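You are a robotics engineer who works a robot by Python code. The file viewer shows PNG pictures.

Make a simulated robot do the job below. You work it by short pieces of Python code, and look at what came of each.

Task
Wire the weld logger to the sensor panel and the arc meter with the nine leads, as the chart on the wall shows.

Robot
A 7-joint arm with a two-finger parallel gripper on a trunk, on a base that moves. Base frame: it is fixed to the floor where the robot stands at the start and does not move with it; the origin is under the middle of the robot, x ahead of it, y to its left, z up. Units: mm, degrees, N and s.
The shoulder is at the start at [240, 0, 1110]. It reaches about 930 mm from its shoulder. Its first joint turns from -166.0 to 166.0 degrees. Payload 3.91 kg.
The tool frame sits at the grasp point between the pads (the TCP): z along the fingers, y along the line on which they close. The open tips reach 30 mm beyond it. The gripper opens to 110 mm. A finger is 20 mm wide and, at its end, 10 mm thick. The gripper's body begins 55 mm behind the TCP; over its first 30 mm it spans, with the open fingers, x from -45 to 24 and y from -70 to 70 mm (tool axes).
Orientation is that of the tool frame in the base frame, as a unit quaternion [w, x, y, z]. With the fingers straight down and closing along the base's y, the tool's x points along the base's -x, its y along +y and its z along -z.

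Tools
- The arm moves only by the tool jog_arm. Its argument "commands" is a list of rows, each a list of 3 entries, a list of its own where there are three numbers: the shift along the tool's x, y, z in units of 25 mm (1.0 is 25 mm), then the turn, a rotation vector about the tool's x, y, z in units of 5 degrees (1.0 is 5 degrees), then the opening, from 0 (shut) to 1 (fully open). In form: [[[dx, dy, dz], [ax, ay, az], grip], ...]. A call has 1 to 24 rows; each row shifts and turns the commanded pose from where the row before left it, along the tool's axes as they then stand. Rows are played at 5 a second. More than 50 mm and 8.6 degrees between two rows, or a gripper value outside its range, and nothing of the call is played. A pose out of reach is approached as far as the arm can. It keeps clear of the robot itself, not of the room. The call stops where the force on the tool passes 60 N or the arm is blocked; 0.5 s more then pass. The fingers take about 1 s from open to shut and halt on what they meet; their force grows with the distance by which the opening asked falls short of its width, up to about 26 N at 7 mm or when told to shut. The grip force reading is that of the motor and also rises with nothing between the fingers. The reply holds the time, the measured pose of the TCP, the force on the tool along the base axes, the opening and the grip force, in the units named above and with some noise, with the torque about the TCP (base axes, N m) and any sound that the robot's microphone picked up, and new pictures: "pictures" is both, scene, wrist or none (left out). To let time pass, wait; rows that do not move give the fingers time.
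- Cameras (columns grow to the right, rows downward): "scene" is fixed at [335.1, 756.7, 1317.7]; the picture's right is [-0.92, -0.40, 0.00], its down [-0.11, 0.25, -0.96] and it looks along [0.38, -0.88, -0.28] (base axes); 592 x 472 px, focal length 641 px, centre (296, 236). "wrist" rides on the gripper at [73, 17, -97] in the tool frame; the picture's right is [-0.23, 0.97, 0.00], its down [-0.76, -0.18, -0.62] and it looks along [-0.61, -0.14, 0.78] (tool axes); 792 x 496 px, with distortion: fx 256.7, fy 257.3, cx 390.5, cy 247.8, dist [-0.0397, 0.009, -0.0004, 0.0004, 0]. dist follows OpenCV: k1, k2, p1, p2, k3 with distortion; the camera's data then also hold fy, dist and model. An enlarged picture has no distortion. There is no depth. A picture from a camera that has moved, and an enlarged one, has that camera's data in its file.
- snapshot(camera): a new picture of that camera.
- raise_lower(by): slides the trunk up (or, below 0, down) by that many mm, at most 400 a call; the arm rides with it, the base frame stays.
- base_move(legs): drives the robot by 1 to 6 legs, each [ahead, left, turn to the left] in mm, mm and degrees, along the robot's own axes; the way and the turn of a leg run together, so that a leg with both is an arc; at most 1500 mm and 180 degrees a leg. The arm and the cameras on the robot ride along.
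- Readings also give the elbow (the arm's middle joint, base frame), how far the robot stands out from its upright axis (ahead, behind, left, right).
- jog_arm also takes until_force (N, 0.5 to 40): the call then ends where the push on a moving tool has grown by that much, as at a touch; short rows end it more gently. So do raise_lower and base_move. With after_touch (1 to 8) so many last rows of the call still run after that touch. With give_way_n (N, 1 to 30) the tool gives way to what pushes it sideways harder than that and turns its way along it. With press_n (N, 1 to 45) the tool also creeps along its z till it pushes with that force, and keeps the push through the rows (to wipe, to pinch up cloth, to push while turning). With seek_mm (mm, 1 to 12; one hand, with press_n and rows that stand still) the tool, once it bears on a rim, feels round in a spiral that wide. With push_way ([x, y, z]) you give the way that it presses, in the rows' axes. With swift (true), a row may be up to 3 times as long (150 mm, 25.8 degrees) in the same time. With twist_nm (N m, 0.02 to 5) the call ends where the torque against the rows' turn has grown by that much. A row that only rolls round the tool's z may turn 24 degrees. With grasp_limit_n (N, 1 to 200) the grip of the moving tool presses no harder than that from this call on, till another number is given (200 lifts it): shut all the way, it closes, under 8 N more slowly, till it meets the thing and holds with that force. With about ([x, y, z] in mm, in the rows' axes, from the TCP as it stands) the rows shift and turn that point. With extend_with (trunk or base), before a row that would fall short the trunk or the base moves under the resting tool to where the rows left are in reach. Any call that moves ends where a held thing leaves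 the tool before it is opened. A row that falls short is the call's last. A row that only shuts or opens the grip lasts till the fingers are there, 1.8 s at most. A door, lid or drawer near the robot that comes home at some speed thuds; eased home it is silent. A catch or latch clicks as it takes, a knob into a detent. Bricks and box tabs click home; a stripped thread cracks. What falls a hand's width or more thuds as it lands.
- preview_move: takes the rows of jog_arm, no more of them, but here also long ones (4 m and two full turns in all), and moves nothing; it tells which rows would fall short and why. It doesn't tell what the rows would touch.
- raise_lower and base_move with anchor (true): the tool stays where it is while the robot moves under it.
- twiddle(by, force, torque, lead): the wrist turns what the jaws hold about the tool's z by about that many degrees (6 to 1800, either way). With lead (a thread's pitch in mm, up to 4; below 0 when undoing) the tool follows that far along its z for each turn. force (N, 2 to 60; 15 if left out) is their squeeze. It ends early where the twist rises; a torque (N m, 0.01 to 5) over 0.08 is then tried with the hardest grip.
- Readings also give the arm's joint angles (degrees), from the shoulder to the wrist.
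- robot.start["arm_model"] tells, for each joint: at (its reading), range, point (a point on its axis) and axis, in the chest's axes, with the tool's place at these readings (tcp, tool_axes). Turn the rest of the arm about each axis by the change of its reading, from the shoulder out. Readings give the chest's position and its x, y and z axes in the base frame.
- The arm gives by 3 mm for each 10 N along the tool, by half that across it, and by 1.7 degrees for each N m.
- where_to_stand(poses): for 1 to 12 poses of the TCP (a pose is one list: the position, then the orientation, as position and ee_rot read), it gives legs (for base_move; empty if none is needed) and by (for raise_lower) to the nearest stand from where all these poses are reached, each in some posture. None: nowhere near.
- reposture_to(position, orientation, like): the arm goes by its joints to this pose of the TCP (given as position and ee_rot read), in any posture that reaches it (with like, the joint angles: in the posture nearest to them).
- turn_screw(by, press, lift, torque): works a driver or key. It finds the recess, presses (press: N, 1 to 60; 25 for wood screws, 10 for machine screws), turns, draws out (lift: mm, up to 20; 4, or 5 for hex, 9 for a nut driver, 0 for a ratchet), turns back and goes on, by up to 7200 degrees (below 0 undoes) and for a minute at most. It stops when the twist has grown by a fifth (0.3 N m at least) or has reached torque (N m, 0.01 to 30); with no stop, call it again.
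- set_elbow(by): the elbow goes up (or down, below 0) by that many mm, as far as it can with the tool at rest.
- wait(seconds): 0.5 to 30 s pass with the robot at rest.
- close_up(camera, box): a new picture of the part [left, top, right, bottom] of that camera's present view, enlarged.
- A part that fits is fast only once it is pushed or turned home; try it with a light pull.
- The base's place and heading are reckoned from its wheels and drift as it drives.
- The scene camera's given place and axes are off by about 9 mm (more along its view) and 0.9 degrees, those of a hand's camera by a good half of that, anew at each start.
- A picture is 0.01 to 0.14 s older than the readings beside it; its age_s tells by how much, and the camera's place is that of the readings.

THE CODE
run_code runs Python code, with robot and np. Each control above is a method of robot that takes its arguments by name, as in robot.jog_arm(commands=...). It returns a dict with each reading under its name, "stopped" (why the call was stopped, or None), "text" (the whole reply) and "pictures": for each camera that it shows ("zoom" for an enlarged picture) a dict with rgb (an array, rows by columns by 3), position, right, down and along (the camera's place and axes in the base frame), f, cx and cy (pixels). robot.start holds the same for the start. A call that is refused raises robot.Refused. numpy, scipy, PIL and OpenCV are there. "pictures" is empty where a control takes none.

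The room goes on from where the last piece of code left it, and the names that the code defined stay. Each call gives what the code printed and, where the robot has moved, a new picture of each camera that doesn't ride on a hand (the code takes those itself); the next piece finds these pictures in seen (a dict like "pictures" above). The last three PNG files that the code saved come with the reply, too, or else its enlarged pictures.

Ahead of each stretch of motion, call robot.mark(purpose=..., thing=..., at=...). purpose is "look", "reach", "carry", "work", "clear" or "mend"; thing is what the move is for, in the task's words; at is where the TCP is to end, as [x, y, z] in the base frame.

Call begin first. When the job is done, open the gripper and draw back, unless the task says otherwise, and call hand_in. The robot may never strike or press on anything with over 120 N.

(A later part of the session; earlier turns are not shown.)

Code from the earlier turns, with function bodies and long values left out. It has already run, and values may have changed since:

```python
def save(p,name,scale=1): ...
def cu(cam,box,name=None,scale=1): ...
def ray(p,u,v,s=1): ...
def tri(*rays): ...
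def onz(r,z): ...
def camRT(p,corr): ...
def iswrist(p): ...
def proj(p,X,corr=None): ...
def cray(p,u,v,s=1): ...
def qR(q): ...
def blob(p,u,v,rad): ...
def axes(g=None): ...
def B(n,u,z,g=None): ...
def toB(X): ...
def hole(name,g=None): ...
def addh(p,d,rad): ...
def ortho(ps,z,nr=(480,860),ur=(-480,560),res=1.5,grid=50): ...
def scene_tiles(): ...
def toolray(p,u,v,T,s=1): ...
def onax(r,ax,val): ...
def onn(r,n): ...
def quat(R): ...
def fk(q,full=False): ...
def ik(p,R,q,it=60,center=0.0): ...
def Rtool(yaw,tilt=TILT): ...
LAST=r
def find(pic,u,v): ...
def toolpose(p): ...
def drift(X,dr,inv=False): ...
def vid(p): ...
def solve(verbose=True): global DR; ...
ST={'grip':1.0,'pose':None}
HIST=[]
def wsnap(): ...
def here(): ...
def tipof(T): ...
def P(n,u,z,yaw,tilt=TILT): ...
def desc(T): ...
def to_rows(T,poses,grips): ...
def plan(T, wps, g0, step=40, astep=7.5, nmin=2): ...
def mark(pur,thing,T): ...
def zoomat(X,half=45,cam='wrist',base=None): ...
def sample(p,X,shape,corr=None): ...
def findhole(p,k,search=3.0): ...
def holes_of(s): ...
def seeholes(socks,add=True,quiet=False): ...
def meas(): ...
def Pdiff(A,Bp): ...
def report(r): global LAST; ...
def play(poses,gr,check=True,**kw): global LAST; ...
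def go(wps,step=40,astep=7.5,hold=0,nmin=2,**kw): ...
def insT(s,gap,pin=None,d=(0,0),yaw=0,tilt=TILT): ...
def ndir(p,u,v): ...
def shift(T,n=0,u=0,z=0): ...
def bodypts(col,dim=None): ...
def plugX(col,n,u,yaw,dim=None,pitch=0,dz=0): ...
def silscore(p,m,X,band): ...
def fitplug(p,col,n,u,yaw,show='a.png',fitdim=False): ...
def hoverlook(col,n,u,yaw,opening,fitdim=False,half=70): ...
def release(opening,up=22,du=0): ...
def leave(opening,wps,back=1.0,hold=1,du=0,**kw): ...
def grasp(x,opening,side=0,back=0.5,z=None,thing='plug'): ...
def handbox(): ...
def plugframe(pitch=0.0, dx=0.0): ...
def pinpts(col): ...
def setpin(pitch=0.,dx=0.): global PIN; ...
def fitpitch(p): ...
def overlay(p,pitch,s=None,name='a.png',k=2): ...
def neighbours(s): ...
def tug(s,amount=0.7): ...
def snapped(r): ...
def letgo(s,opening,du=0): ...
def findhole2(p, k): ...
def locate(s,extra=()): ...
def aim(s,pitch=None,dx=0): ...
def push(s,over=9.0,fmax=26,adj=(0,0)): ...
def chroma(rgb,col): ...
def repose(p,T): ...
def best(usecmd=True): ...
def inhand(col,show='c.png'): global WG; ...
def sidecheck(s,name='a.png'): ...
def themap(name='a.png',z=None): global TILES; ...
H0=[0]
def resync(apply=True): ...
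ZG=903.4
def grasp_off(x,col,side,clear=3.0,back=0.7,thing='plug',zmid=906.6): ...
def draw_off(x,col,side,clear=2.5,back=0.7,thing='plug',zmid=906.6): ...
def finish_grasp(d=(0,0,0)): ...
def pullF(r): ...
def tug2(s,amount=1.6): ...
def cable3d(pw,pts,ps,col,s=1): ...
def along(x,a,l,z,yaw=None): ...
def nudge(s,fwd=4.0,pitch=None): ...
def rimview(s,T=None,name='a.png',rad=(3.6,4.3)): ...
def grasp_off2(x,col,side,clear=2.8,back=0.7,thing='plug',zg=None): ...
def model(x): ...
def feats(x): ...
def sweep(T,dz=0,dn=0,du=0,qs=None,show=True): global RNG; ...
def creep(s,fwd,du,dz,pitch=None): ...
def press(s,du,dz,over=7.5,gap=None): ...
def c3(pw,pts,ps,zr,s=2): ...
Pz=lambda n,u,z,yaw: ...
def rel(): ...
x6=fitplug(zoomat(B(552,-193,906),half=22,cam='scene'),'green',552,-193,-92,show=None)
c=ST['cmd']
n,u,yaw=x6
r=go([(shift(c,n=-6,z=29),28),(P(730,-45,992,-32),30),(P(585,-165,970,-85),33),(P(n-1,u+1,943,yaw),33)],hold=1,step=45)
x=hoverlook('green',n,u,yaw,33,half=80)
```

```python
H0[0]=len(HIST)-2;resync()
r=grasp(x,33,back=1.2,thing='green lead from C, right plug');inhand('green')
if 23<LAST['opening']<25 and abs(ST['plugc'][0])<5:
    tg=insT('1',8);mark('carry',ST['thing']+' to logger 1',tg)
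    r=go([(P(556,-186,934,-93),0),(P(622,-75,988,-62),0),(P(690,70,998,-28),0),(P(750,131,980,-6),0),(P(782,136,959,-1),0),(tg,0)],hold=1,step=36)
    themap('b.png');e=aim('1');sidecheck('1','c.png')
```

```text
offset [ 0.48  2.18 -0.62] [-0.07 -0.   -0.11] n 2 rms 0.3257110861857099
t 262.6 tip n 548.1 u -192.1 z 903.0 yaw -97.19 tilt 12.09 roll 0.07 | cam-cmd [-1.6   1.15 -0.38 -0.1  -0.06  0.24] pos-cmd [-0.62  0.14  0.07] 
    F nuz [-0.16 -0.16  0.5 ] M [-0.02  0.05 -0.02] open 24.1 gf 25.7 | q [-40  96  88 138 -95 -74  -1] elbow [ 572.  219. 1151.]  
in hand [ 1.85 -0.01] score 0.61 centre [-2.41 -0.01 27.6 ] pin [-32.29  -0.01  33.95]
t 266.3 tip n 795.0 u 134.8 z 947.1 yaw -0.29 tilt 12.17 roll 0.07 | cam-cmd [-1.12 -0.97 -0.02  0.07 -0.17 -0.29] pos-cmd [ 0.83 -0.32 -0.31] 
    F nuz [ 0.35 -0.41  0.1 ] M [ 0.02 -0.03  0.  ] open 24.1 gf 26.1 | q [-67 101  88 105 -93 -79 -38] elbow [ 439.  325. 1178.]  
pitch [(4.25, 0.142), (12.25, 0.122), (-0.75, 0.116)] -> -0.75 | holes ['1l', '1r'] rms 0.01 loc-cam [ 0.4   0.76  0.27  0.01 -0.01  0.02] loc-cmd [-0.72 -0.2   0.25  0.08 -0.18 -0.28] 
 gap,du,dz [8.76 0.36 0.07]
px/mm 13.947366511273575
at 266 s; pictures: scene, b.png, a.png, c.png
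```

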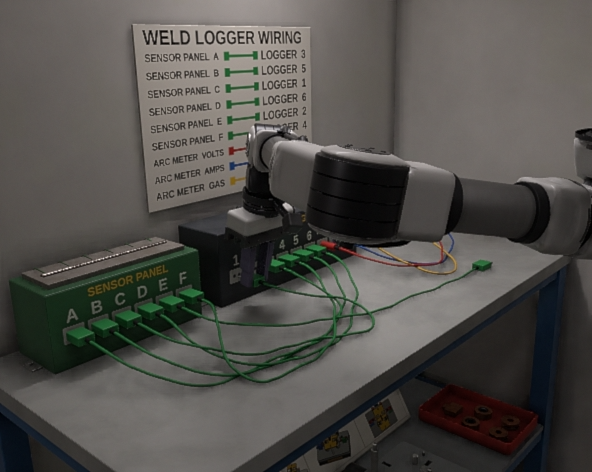

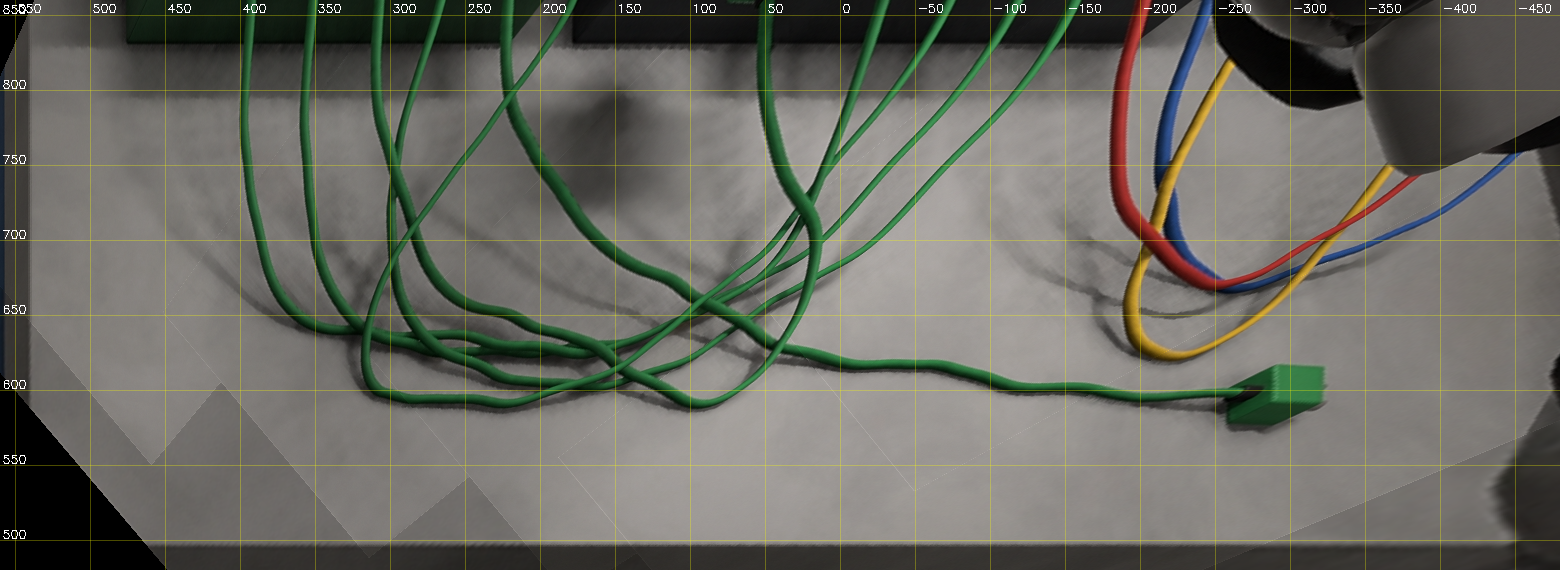

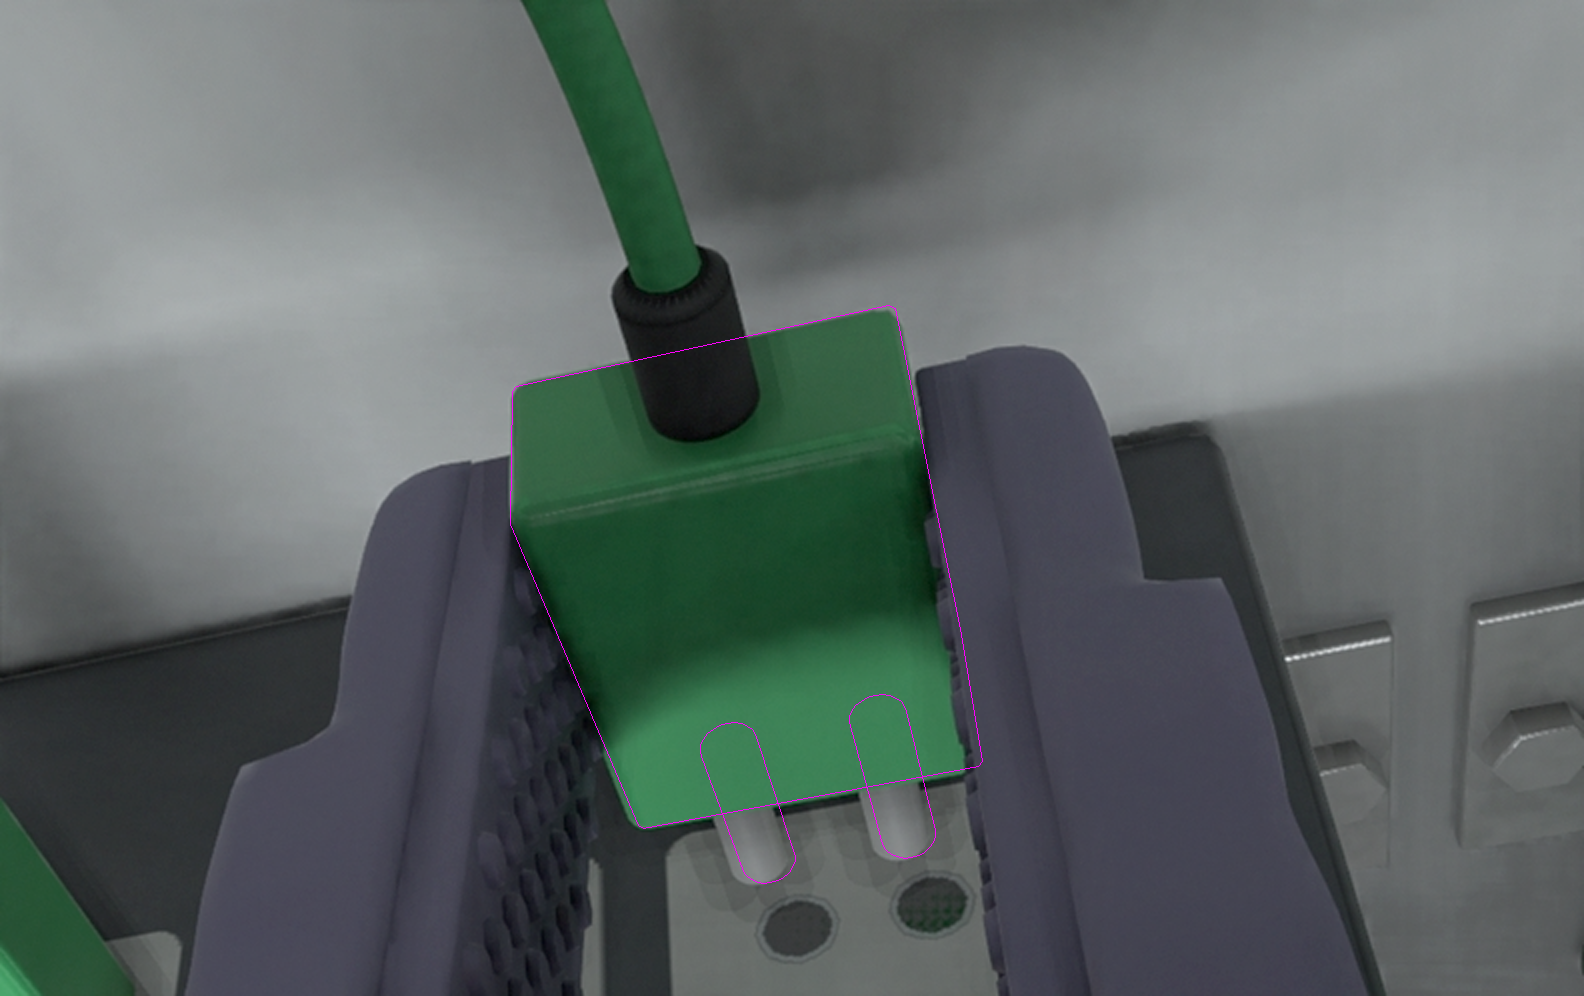

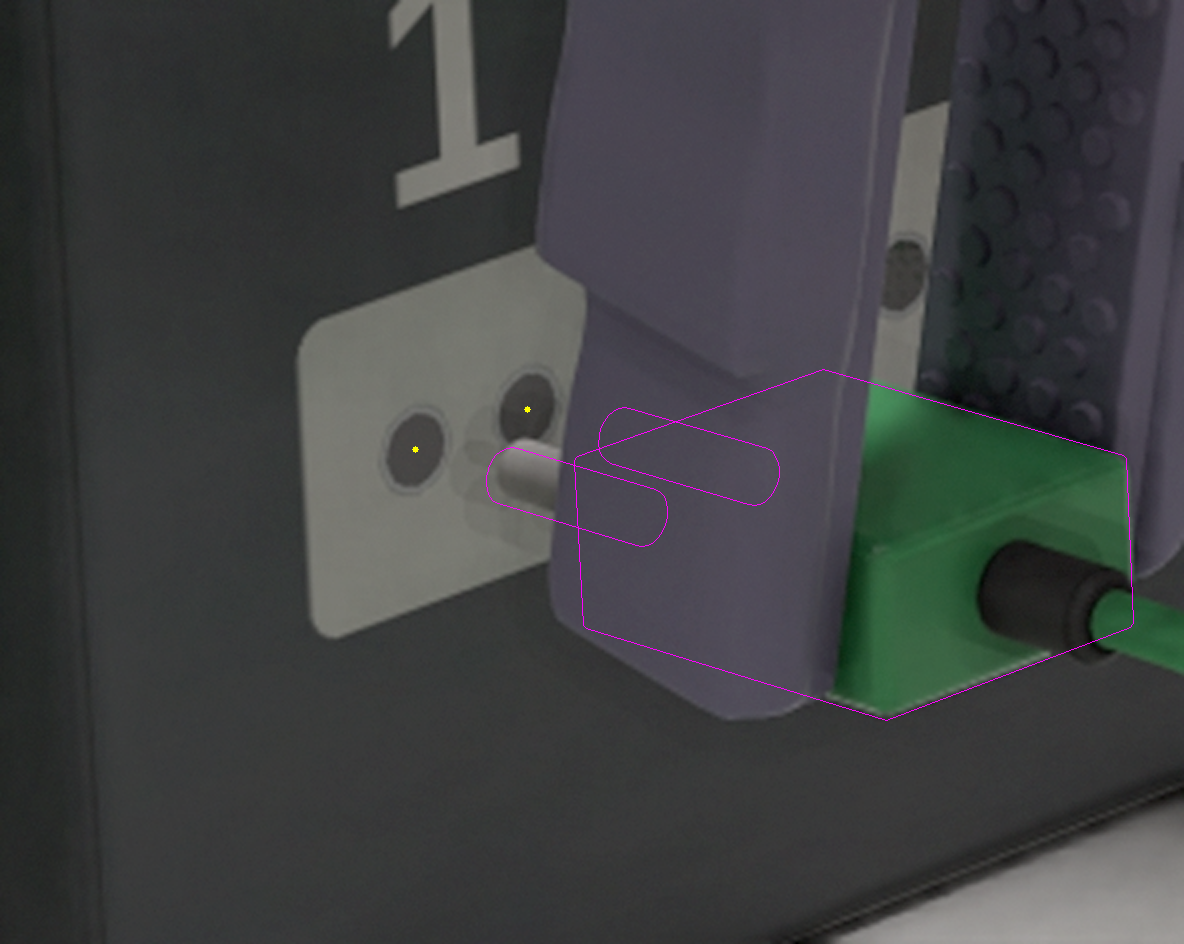

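```python
e=creep('1',6.0,0.7,-0.5,pitch=0.2)
```

```text
t 267.0 tip n 802.6 u 136.5 z 946.5 yaw -0.05 tilt 12.15 roll -0.02 | cam-cmd [ 0.45  0.   -0.13 -0.02 -0.15 -0.05] pos-cmd [ 1.35  0.3  -0.11] 
    F nuz [-0.57 -0.82 -0.7 ] M [0.04 0.01 0.02] open 24.1 gf 26.2 | q [-66 100  88 104 -93 -79 -38] elbow [ 448.  324. 1175.]  
pitch [(5.75, 0.6), (-0.5, 0.388), (-7.25, 0.04)] -> 0.2 | holes [] rms 0.00 loc-cam [ 0.  0.  0. -0.  0.  0.] loc-cmd [ 0.45  0.   -0.13 -0.02 -0.15 -0.05] 
 gap,du,dz [ 1.55 -0.67  0.43]
px/mm 13.947366511273575
at 267 s; pictures: scene, a.png, c.png
```

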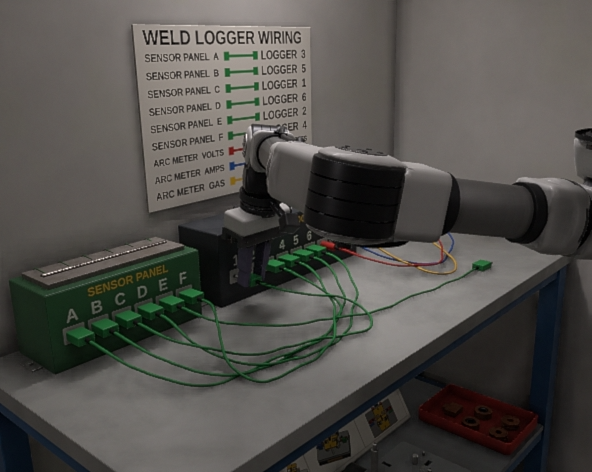

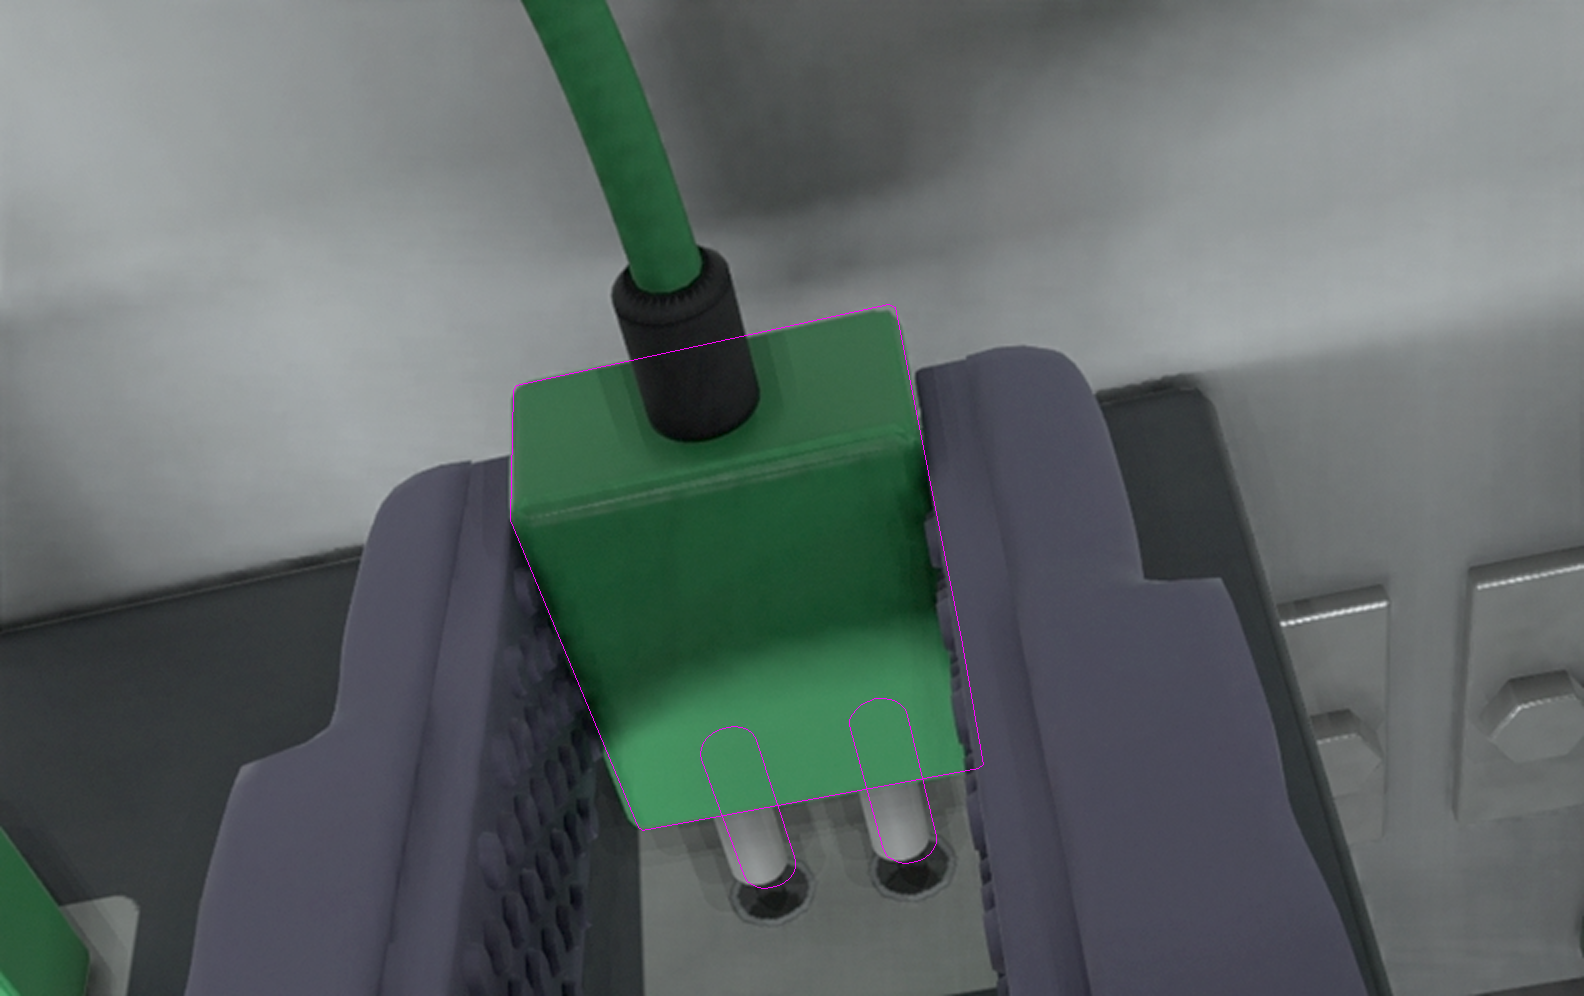

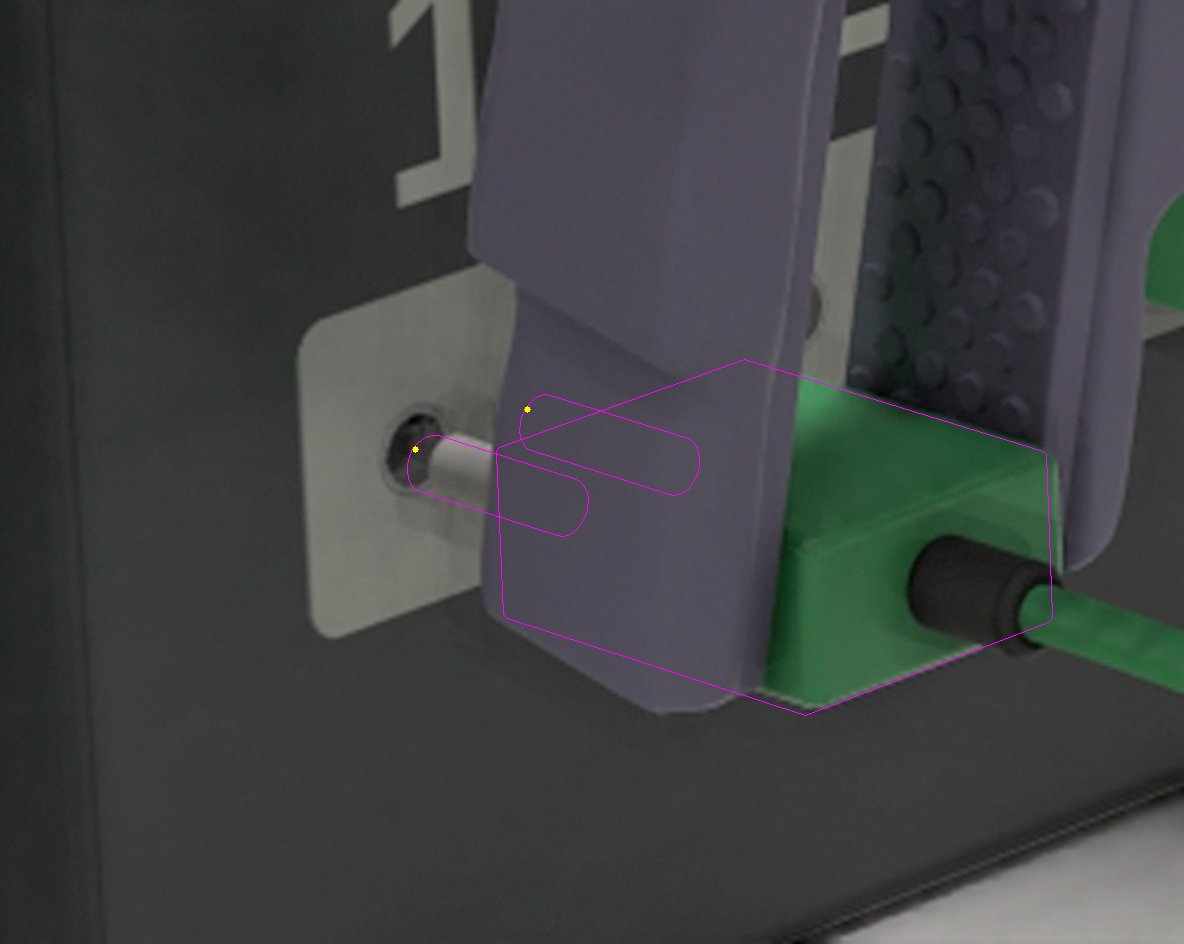

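```python
r=press('1',0.45,0.35,gap=2.6)
if snapped(r): r=tug2('1')
save(handbox(),'a.png',1.5);themap('b.png')
x5=fitplug(zoomat(B(595,-285,906),half=22,cam='scene'),'green',595,-285,-92,show=None)
```

```text
t 268.0 tip n 807.3 u 136.3 z 946.1 yaw -0.12 tilt 12.26 roll 0.04 | cam-cmd [-0.98 -0.62 -0.91  0.04 -0.26 -0.12] pos-cmd [-0.29 -1.24 -1.46] 
    F nuz [-0.85 -0.28 -0.6 ] M [-0.04  0.02  0.02] open 24.1 gf 25.6 | q [-66 101  89 102 -94 -79 -37] elbow [ 449.  322. 1180.]  
t 269.3 tip n 819.0 u 135.7 z 946.4 yaw -0.09 tilt 10.77 roll -0.01 | cam-cmd [-8.19 -1.25 -0.61 -0.01  1.23 -0.09] pos-cmd [-7.96 -0.69  0.12] 
    F nuz [-22.43  -1.9   -3.3 ] M [-0.04  0.46 -0.02] open 24.1 gf 26.0 | q [-63 101  89  98 -95 -80 -36] elbow [ 463.  312. 1173.]  ['heard: snap']
pin depth 15.1
t 270.2 tip n 818.0 u 134.7 z 946.3 yaw 0.01 tilt 12.17 roll -0.14 | cam-cmd [ 0.8  -2.23 -0.7  -0.14 -0.17  0.01] pos-cmd [ 3.32 -0.72 -1.44] 
    F nuz [ 6.16 -0.82 -4.3 ] M [-0.01 -0.03 -0.07] open 24.1 gf 25.9 | q [-64 101  89 100 -94 -79 -36] elbow [ 459.  319. 1176.]  ['mean force: [5.4, -3.43, -4.57]']
moved back -0.2
PULL 6.2
plug green [ 594.53 -285.67  -92.12] score 0.72
at 270 s; pictures: scene, a.png, b.png
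```

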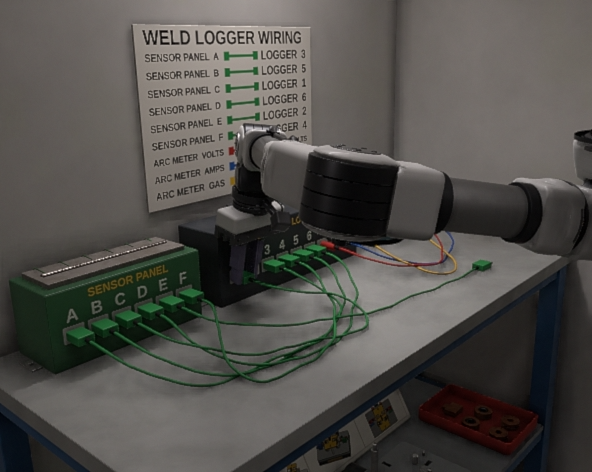

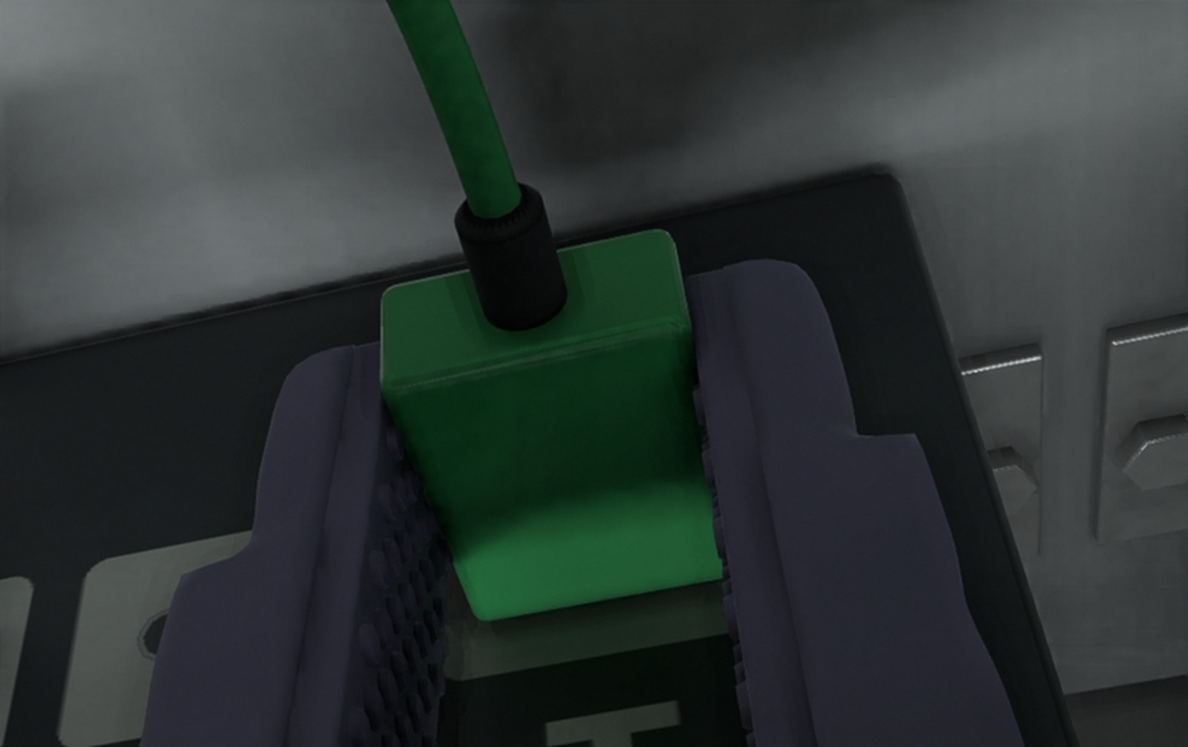

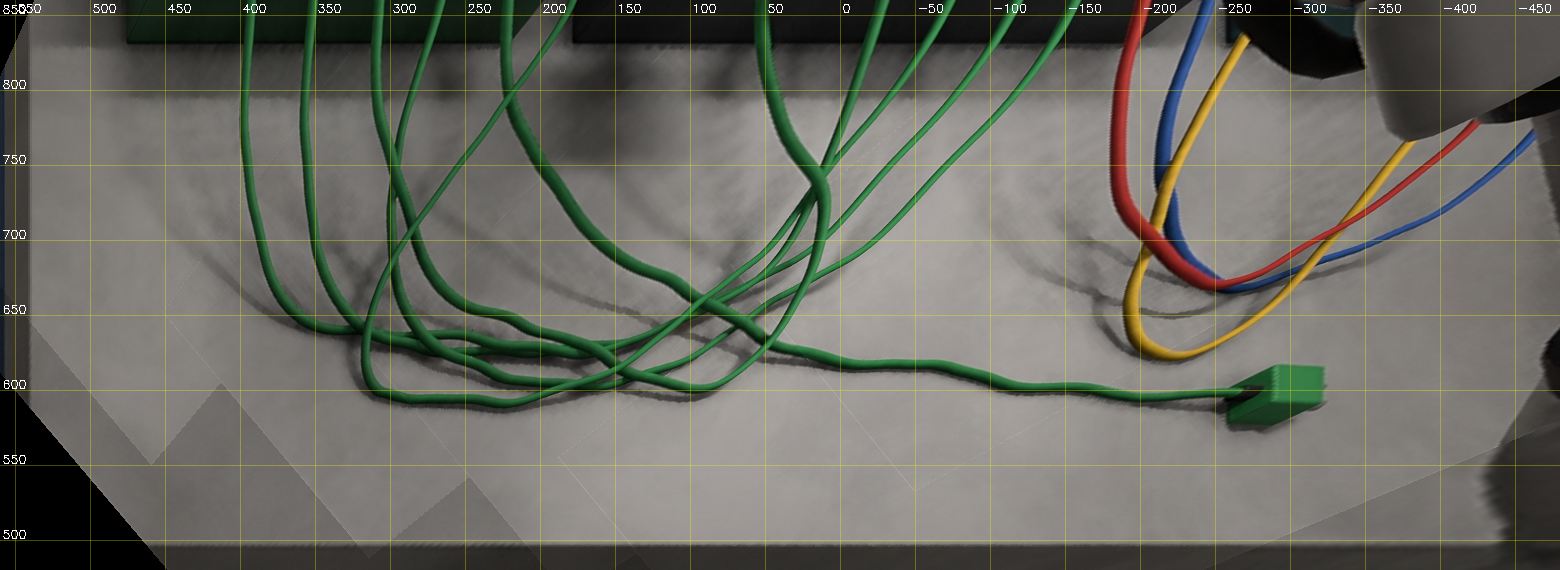

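```python
letgo('1',31,du=-0.3)
c=ST['cmd'];ST['thing']='green lead from E, right plug';n,u,yaw=x5
mark('reach',ST['thing'],P(n,u,ZG,yaw))
r=go([(shift(c,n=-6,z=29),31),(P(750,20,994,-28),32),(P(625,-235,972,-82),33),(P(n-1,u+2,943,yaw),33)],hold=1,step=47)
x=hoverlook('green',n,u,yaw,33,half=80)
save(zoomat(B(760,100,940),half=45,cam='scene'),'b.png',2)
```

```text
t 271.2 tip n 817.4 u 137.6 z 948.3 yaw -0.08 tilt 12.17 roll -0.01 | cam-cmd [-0.86  1.    1.25 -0.01 -0.17 -0.08] pos-cmd [-2.11  0.24  0.16] 
    F nuz [0.06 0.13 0.4 ] M [ 0.01 -0.02 -0.04] open 30.9 gf 0.0 | q [-64 101  89 100 -94 -79 -36] elbow [ 457.  320. 1174.]  
t 274.4 tip n 591.6 u -282.5 z 943.0 yaw -92.02 tilt 11.81 roll 0.22 | cam-cmd [-1.96  1.19 -0.01  0.19 -0.23  0.1 ] pos-cmd [-0.98 -0.43 -0.65] 
    F nuz [-0.38  0.51 -0.6 ] M [-0.03 -0.02 -0.03] open 32.1 gf 0.0 | q [ -24  100   85  122 -100  -77   -6] elbow [ 611.  125. 1173.]  
plug green [ 593.54 -283.9   -93.04] score 0.75
at 274 s; pictures: scene, a.png, b.png
```

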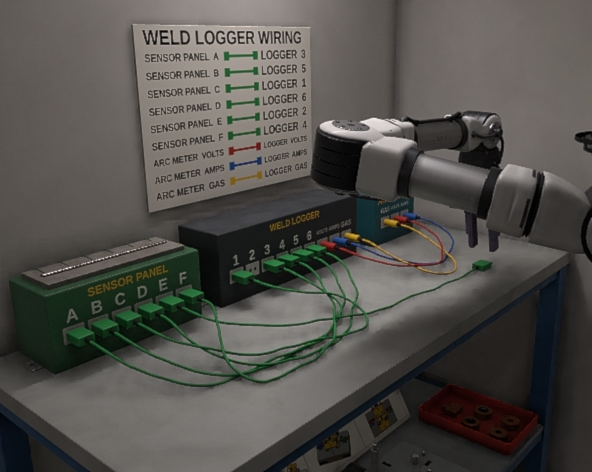

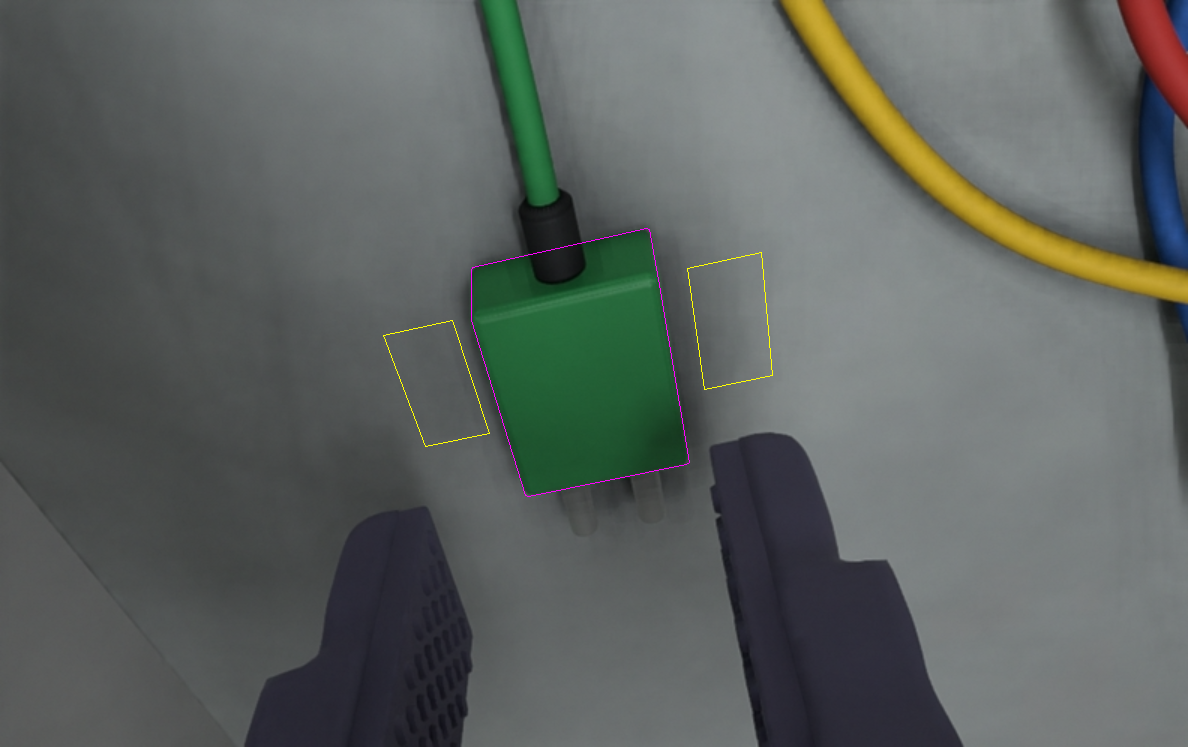

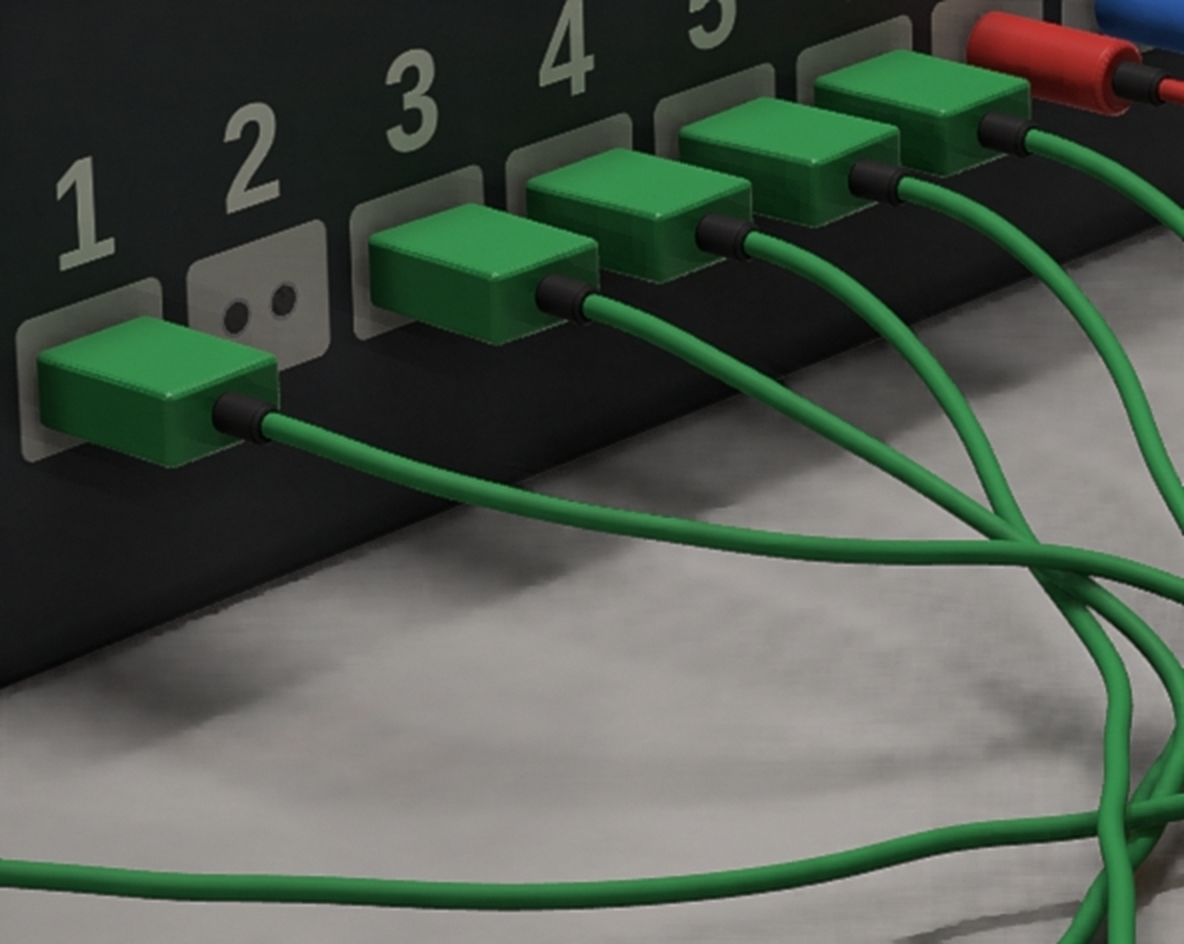

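```python
H0[0]=len(HIST)-1;resync()
r=grasp(x,33,back=1.2,thing='green lead from E, right plug');inhand('green')
if 23<LAST['opening']<25 and abs(ST['plugc'][0])<5:
    tg=insT('2',11);mark('carry',ST['thing']+' to logger 2',tg)
    r=go([(P(596,-274,934,-90),0),(P(632,-150,988,-64),0),(P(690,15,1000,-28),0),(P(752,90,984,-6),0),(P(781,98,962,-1),0),(tg,0)],hold=1,step=36)
    themap('b.png');e=aim('2');sidecheck('2','c.png')
```

```text
offset [-1.5   0.29 -0.3 ] [ 0.13 -0.16  0.07] n 1 rms 0.2928207362816788
t 276.6 tip n 595.4 u -283.7 z 902.6 yaw -93.06 tilt 12.02 roll 0.09 | cam-cmd [ 1.81 -1.01 -0.81 -0.02 -0.09 -0.02] pos-cmd [ 1.06 -1.42 -1.42] 
    F nuz [ 0.88 -1.08  0.3 ] M [-0.01 -0.01  0.01] open 24.0 gf 25.9 | q [-24  97  90 122 -94 -74  -5] elbow [ 612.  125. 1152.]  
in hand [ 0.47 -0.04] score 0.60 centre [-1.19 -0.03 26.68] pin [-31.07  -0.03  33.04]
t 280.4 tip n 796.6 u 98.0 z 949.3 yaw 0.04 tilt 11.96 roll -0.22 | cam-cmd [ 2.12  0.2   2.76 -0.22  0.04  0.04] pos-cmd [ 1.74 -0.07  0.83] 
    F nuz [-0.72  0.6   0.3 ] M [ 0.01 -0.01  0.  ] open 24.0 gf 25.8 | q [-64 101  88 106 -93 -80 -43] elbow [ 458.  319. 1180.]  
pitch [(-0.5, 0.266), (10.5, 0.163), (1.25, 0.153)] -> -0.5 | holes ['2l', '2r'] rms 0.01 loc-cam [-0.31  0.12 -0.31  0.    0.01  0.  ] loc-cmd [ 1.81  0.32  2.45 -0.22  0.05  0.04] 
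 gap,du,dz [ 9.2  -0.36 -2.15]
px/mm 13.639706019950227
at 280 s; pictures: scene, b.png, a.png, c.png
```

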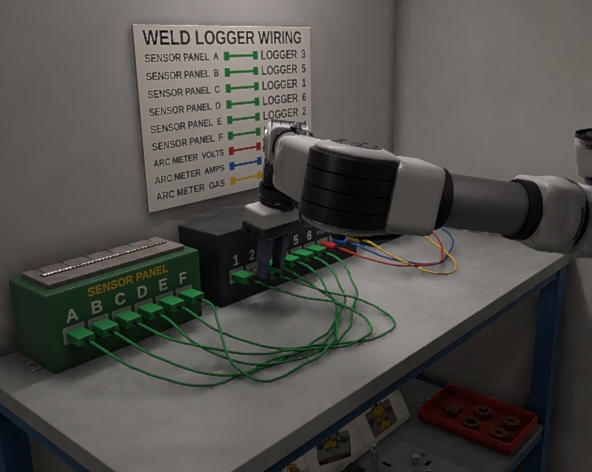

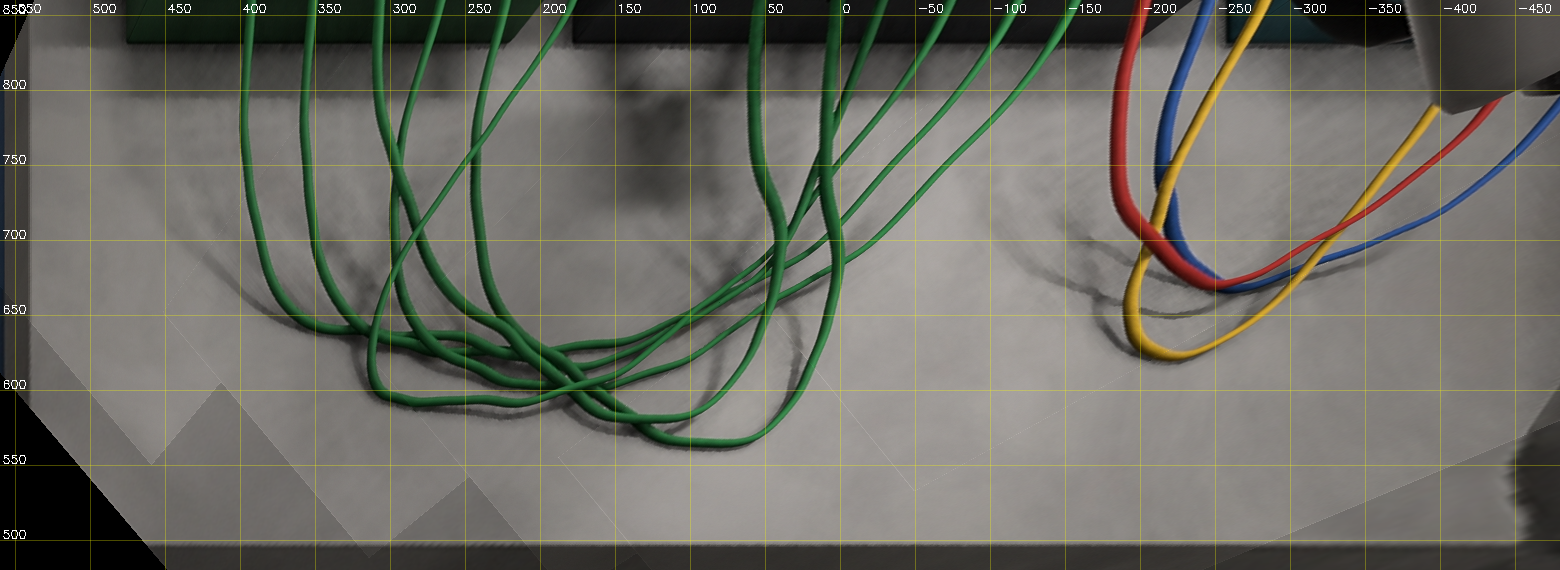

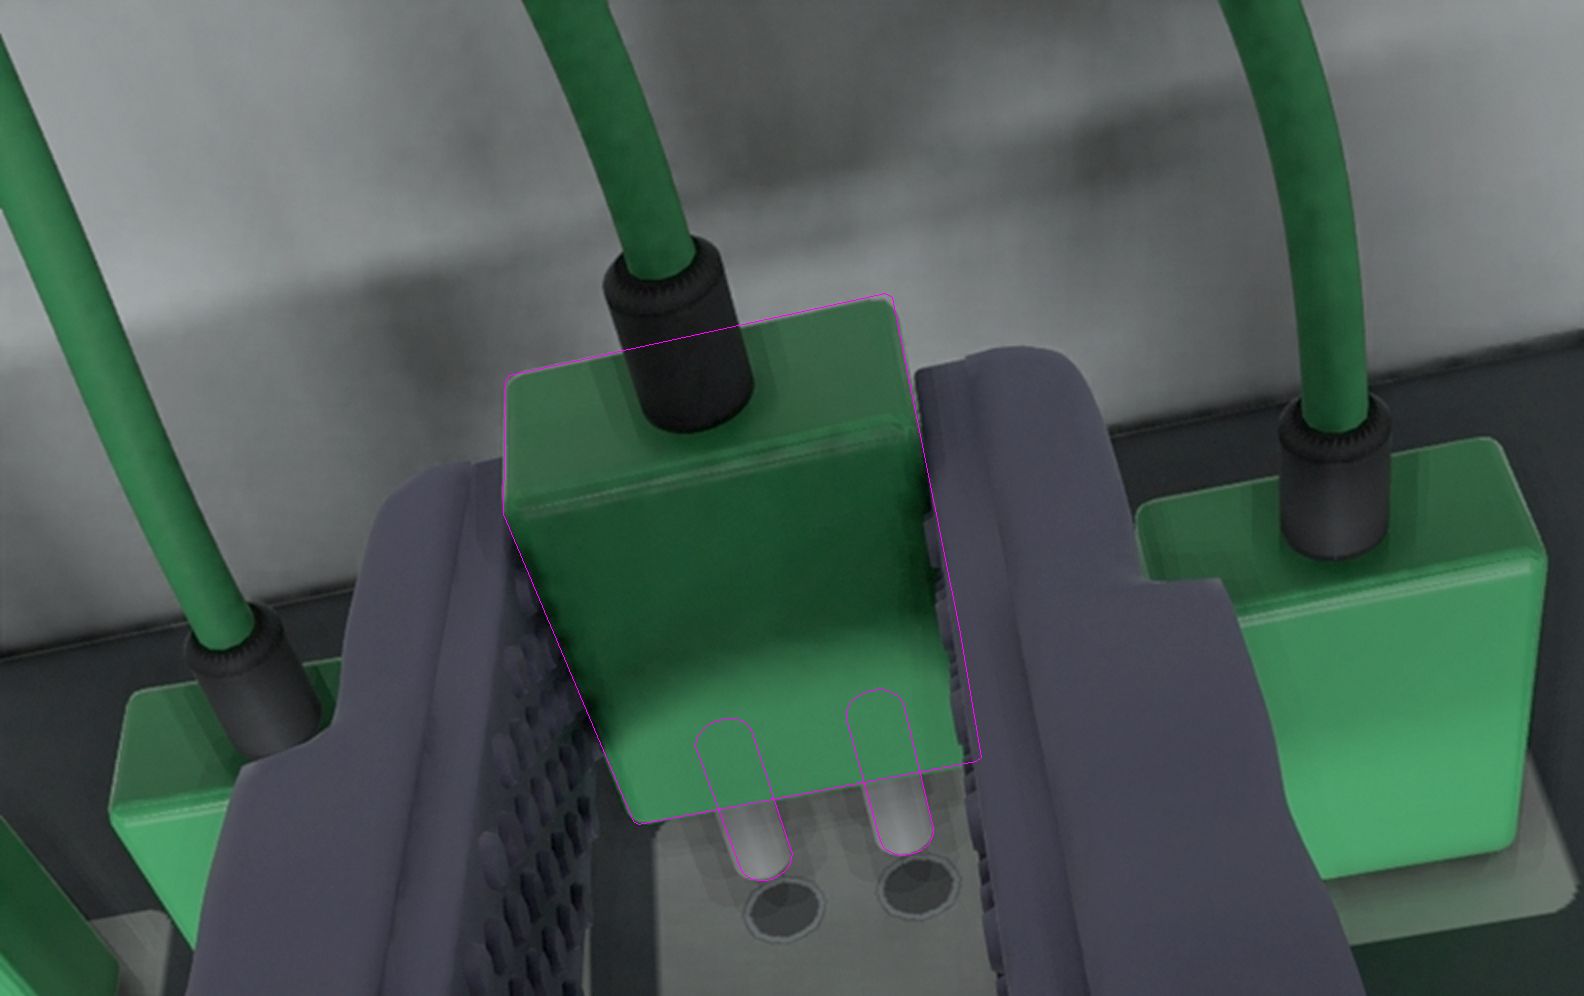

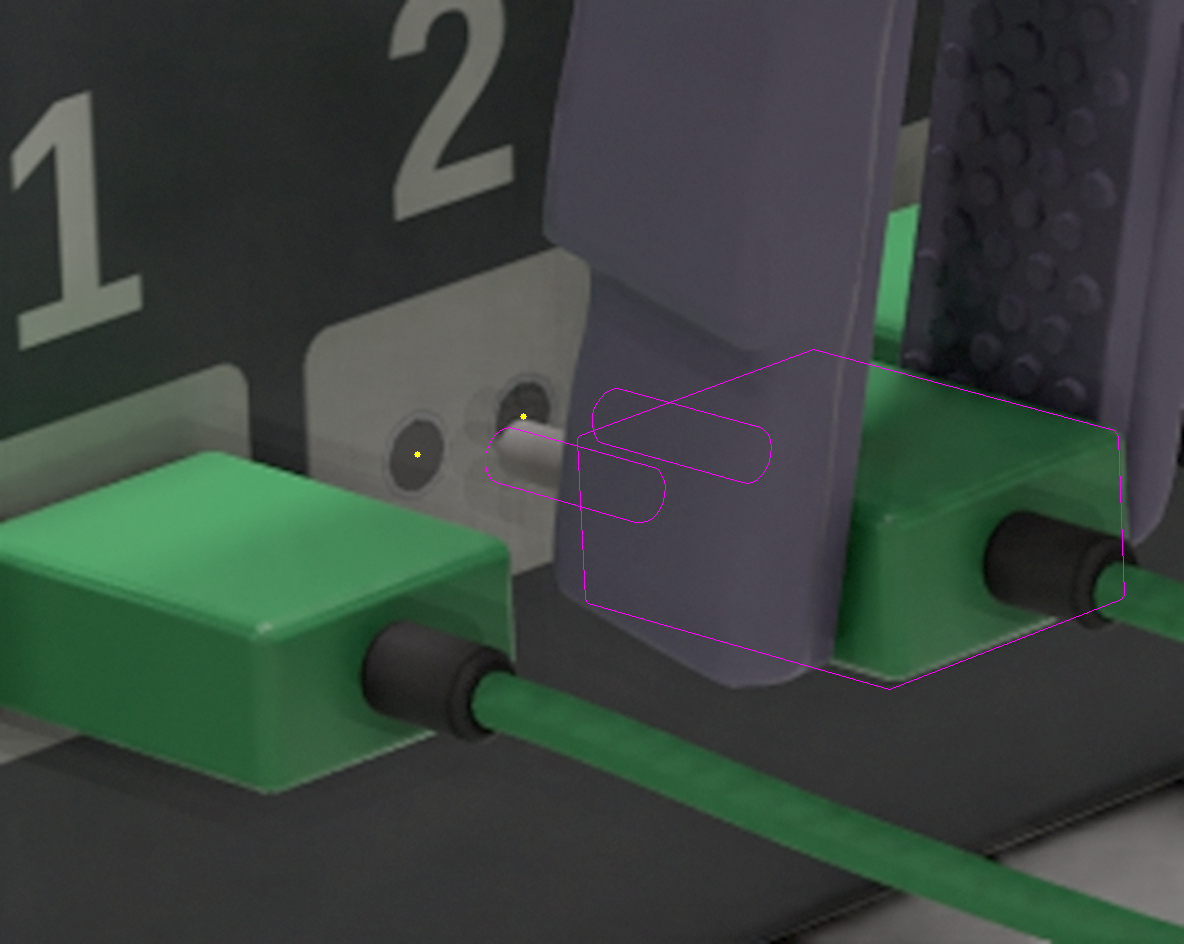

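```python
e=creep('2',6.6,-0.1,-1.9,pitch=-0.2)
```

```text
t 281.1 tip n 802.2 u 98.4 z 946.1 yaw -0.00 tilt 11.87 roll -0.27 | cam-cmd [ 1.12  0.76  1.52 -0.27  0.13 -0.  ] pos-cmd [1.41 0.12 2.63] 
    F nuz [-0.7  -0.44 -0.1 ] M [-0.03 -0.02 -0.01] open 24.0 gf 25.5 | q [-63 101  88 105 -93 -80 -43] elbow [ 464.  314. 1177.]  
pitch [(-0.5, 0.615), (4.75, 0.516), (2.75, 0.148)] -> -0.2 | holes [] rms 0.00 loc-cam [-0.  0.  0. -0.  0.  0.] loc-cmd [ 1.12  0.76  1.52 -0.27  0.13 -0.  ] 
 gap,du,dz [ 3.28 -0.68  0.56]
px/mm 13.639706019950227
at 281 s; pictures: scene, a.png, c.png
```

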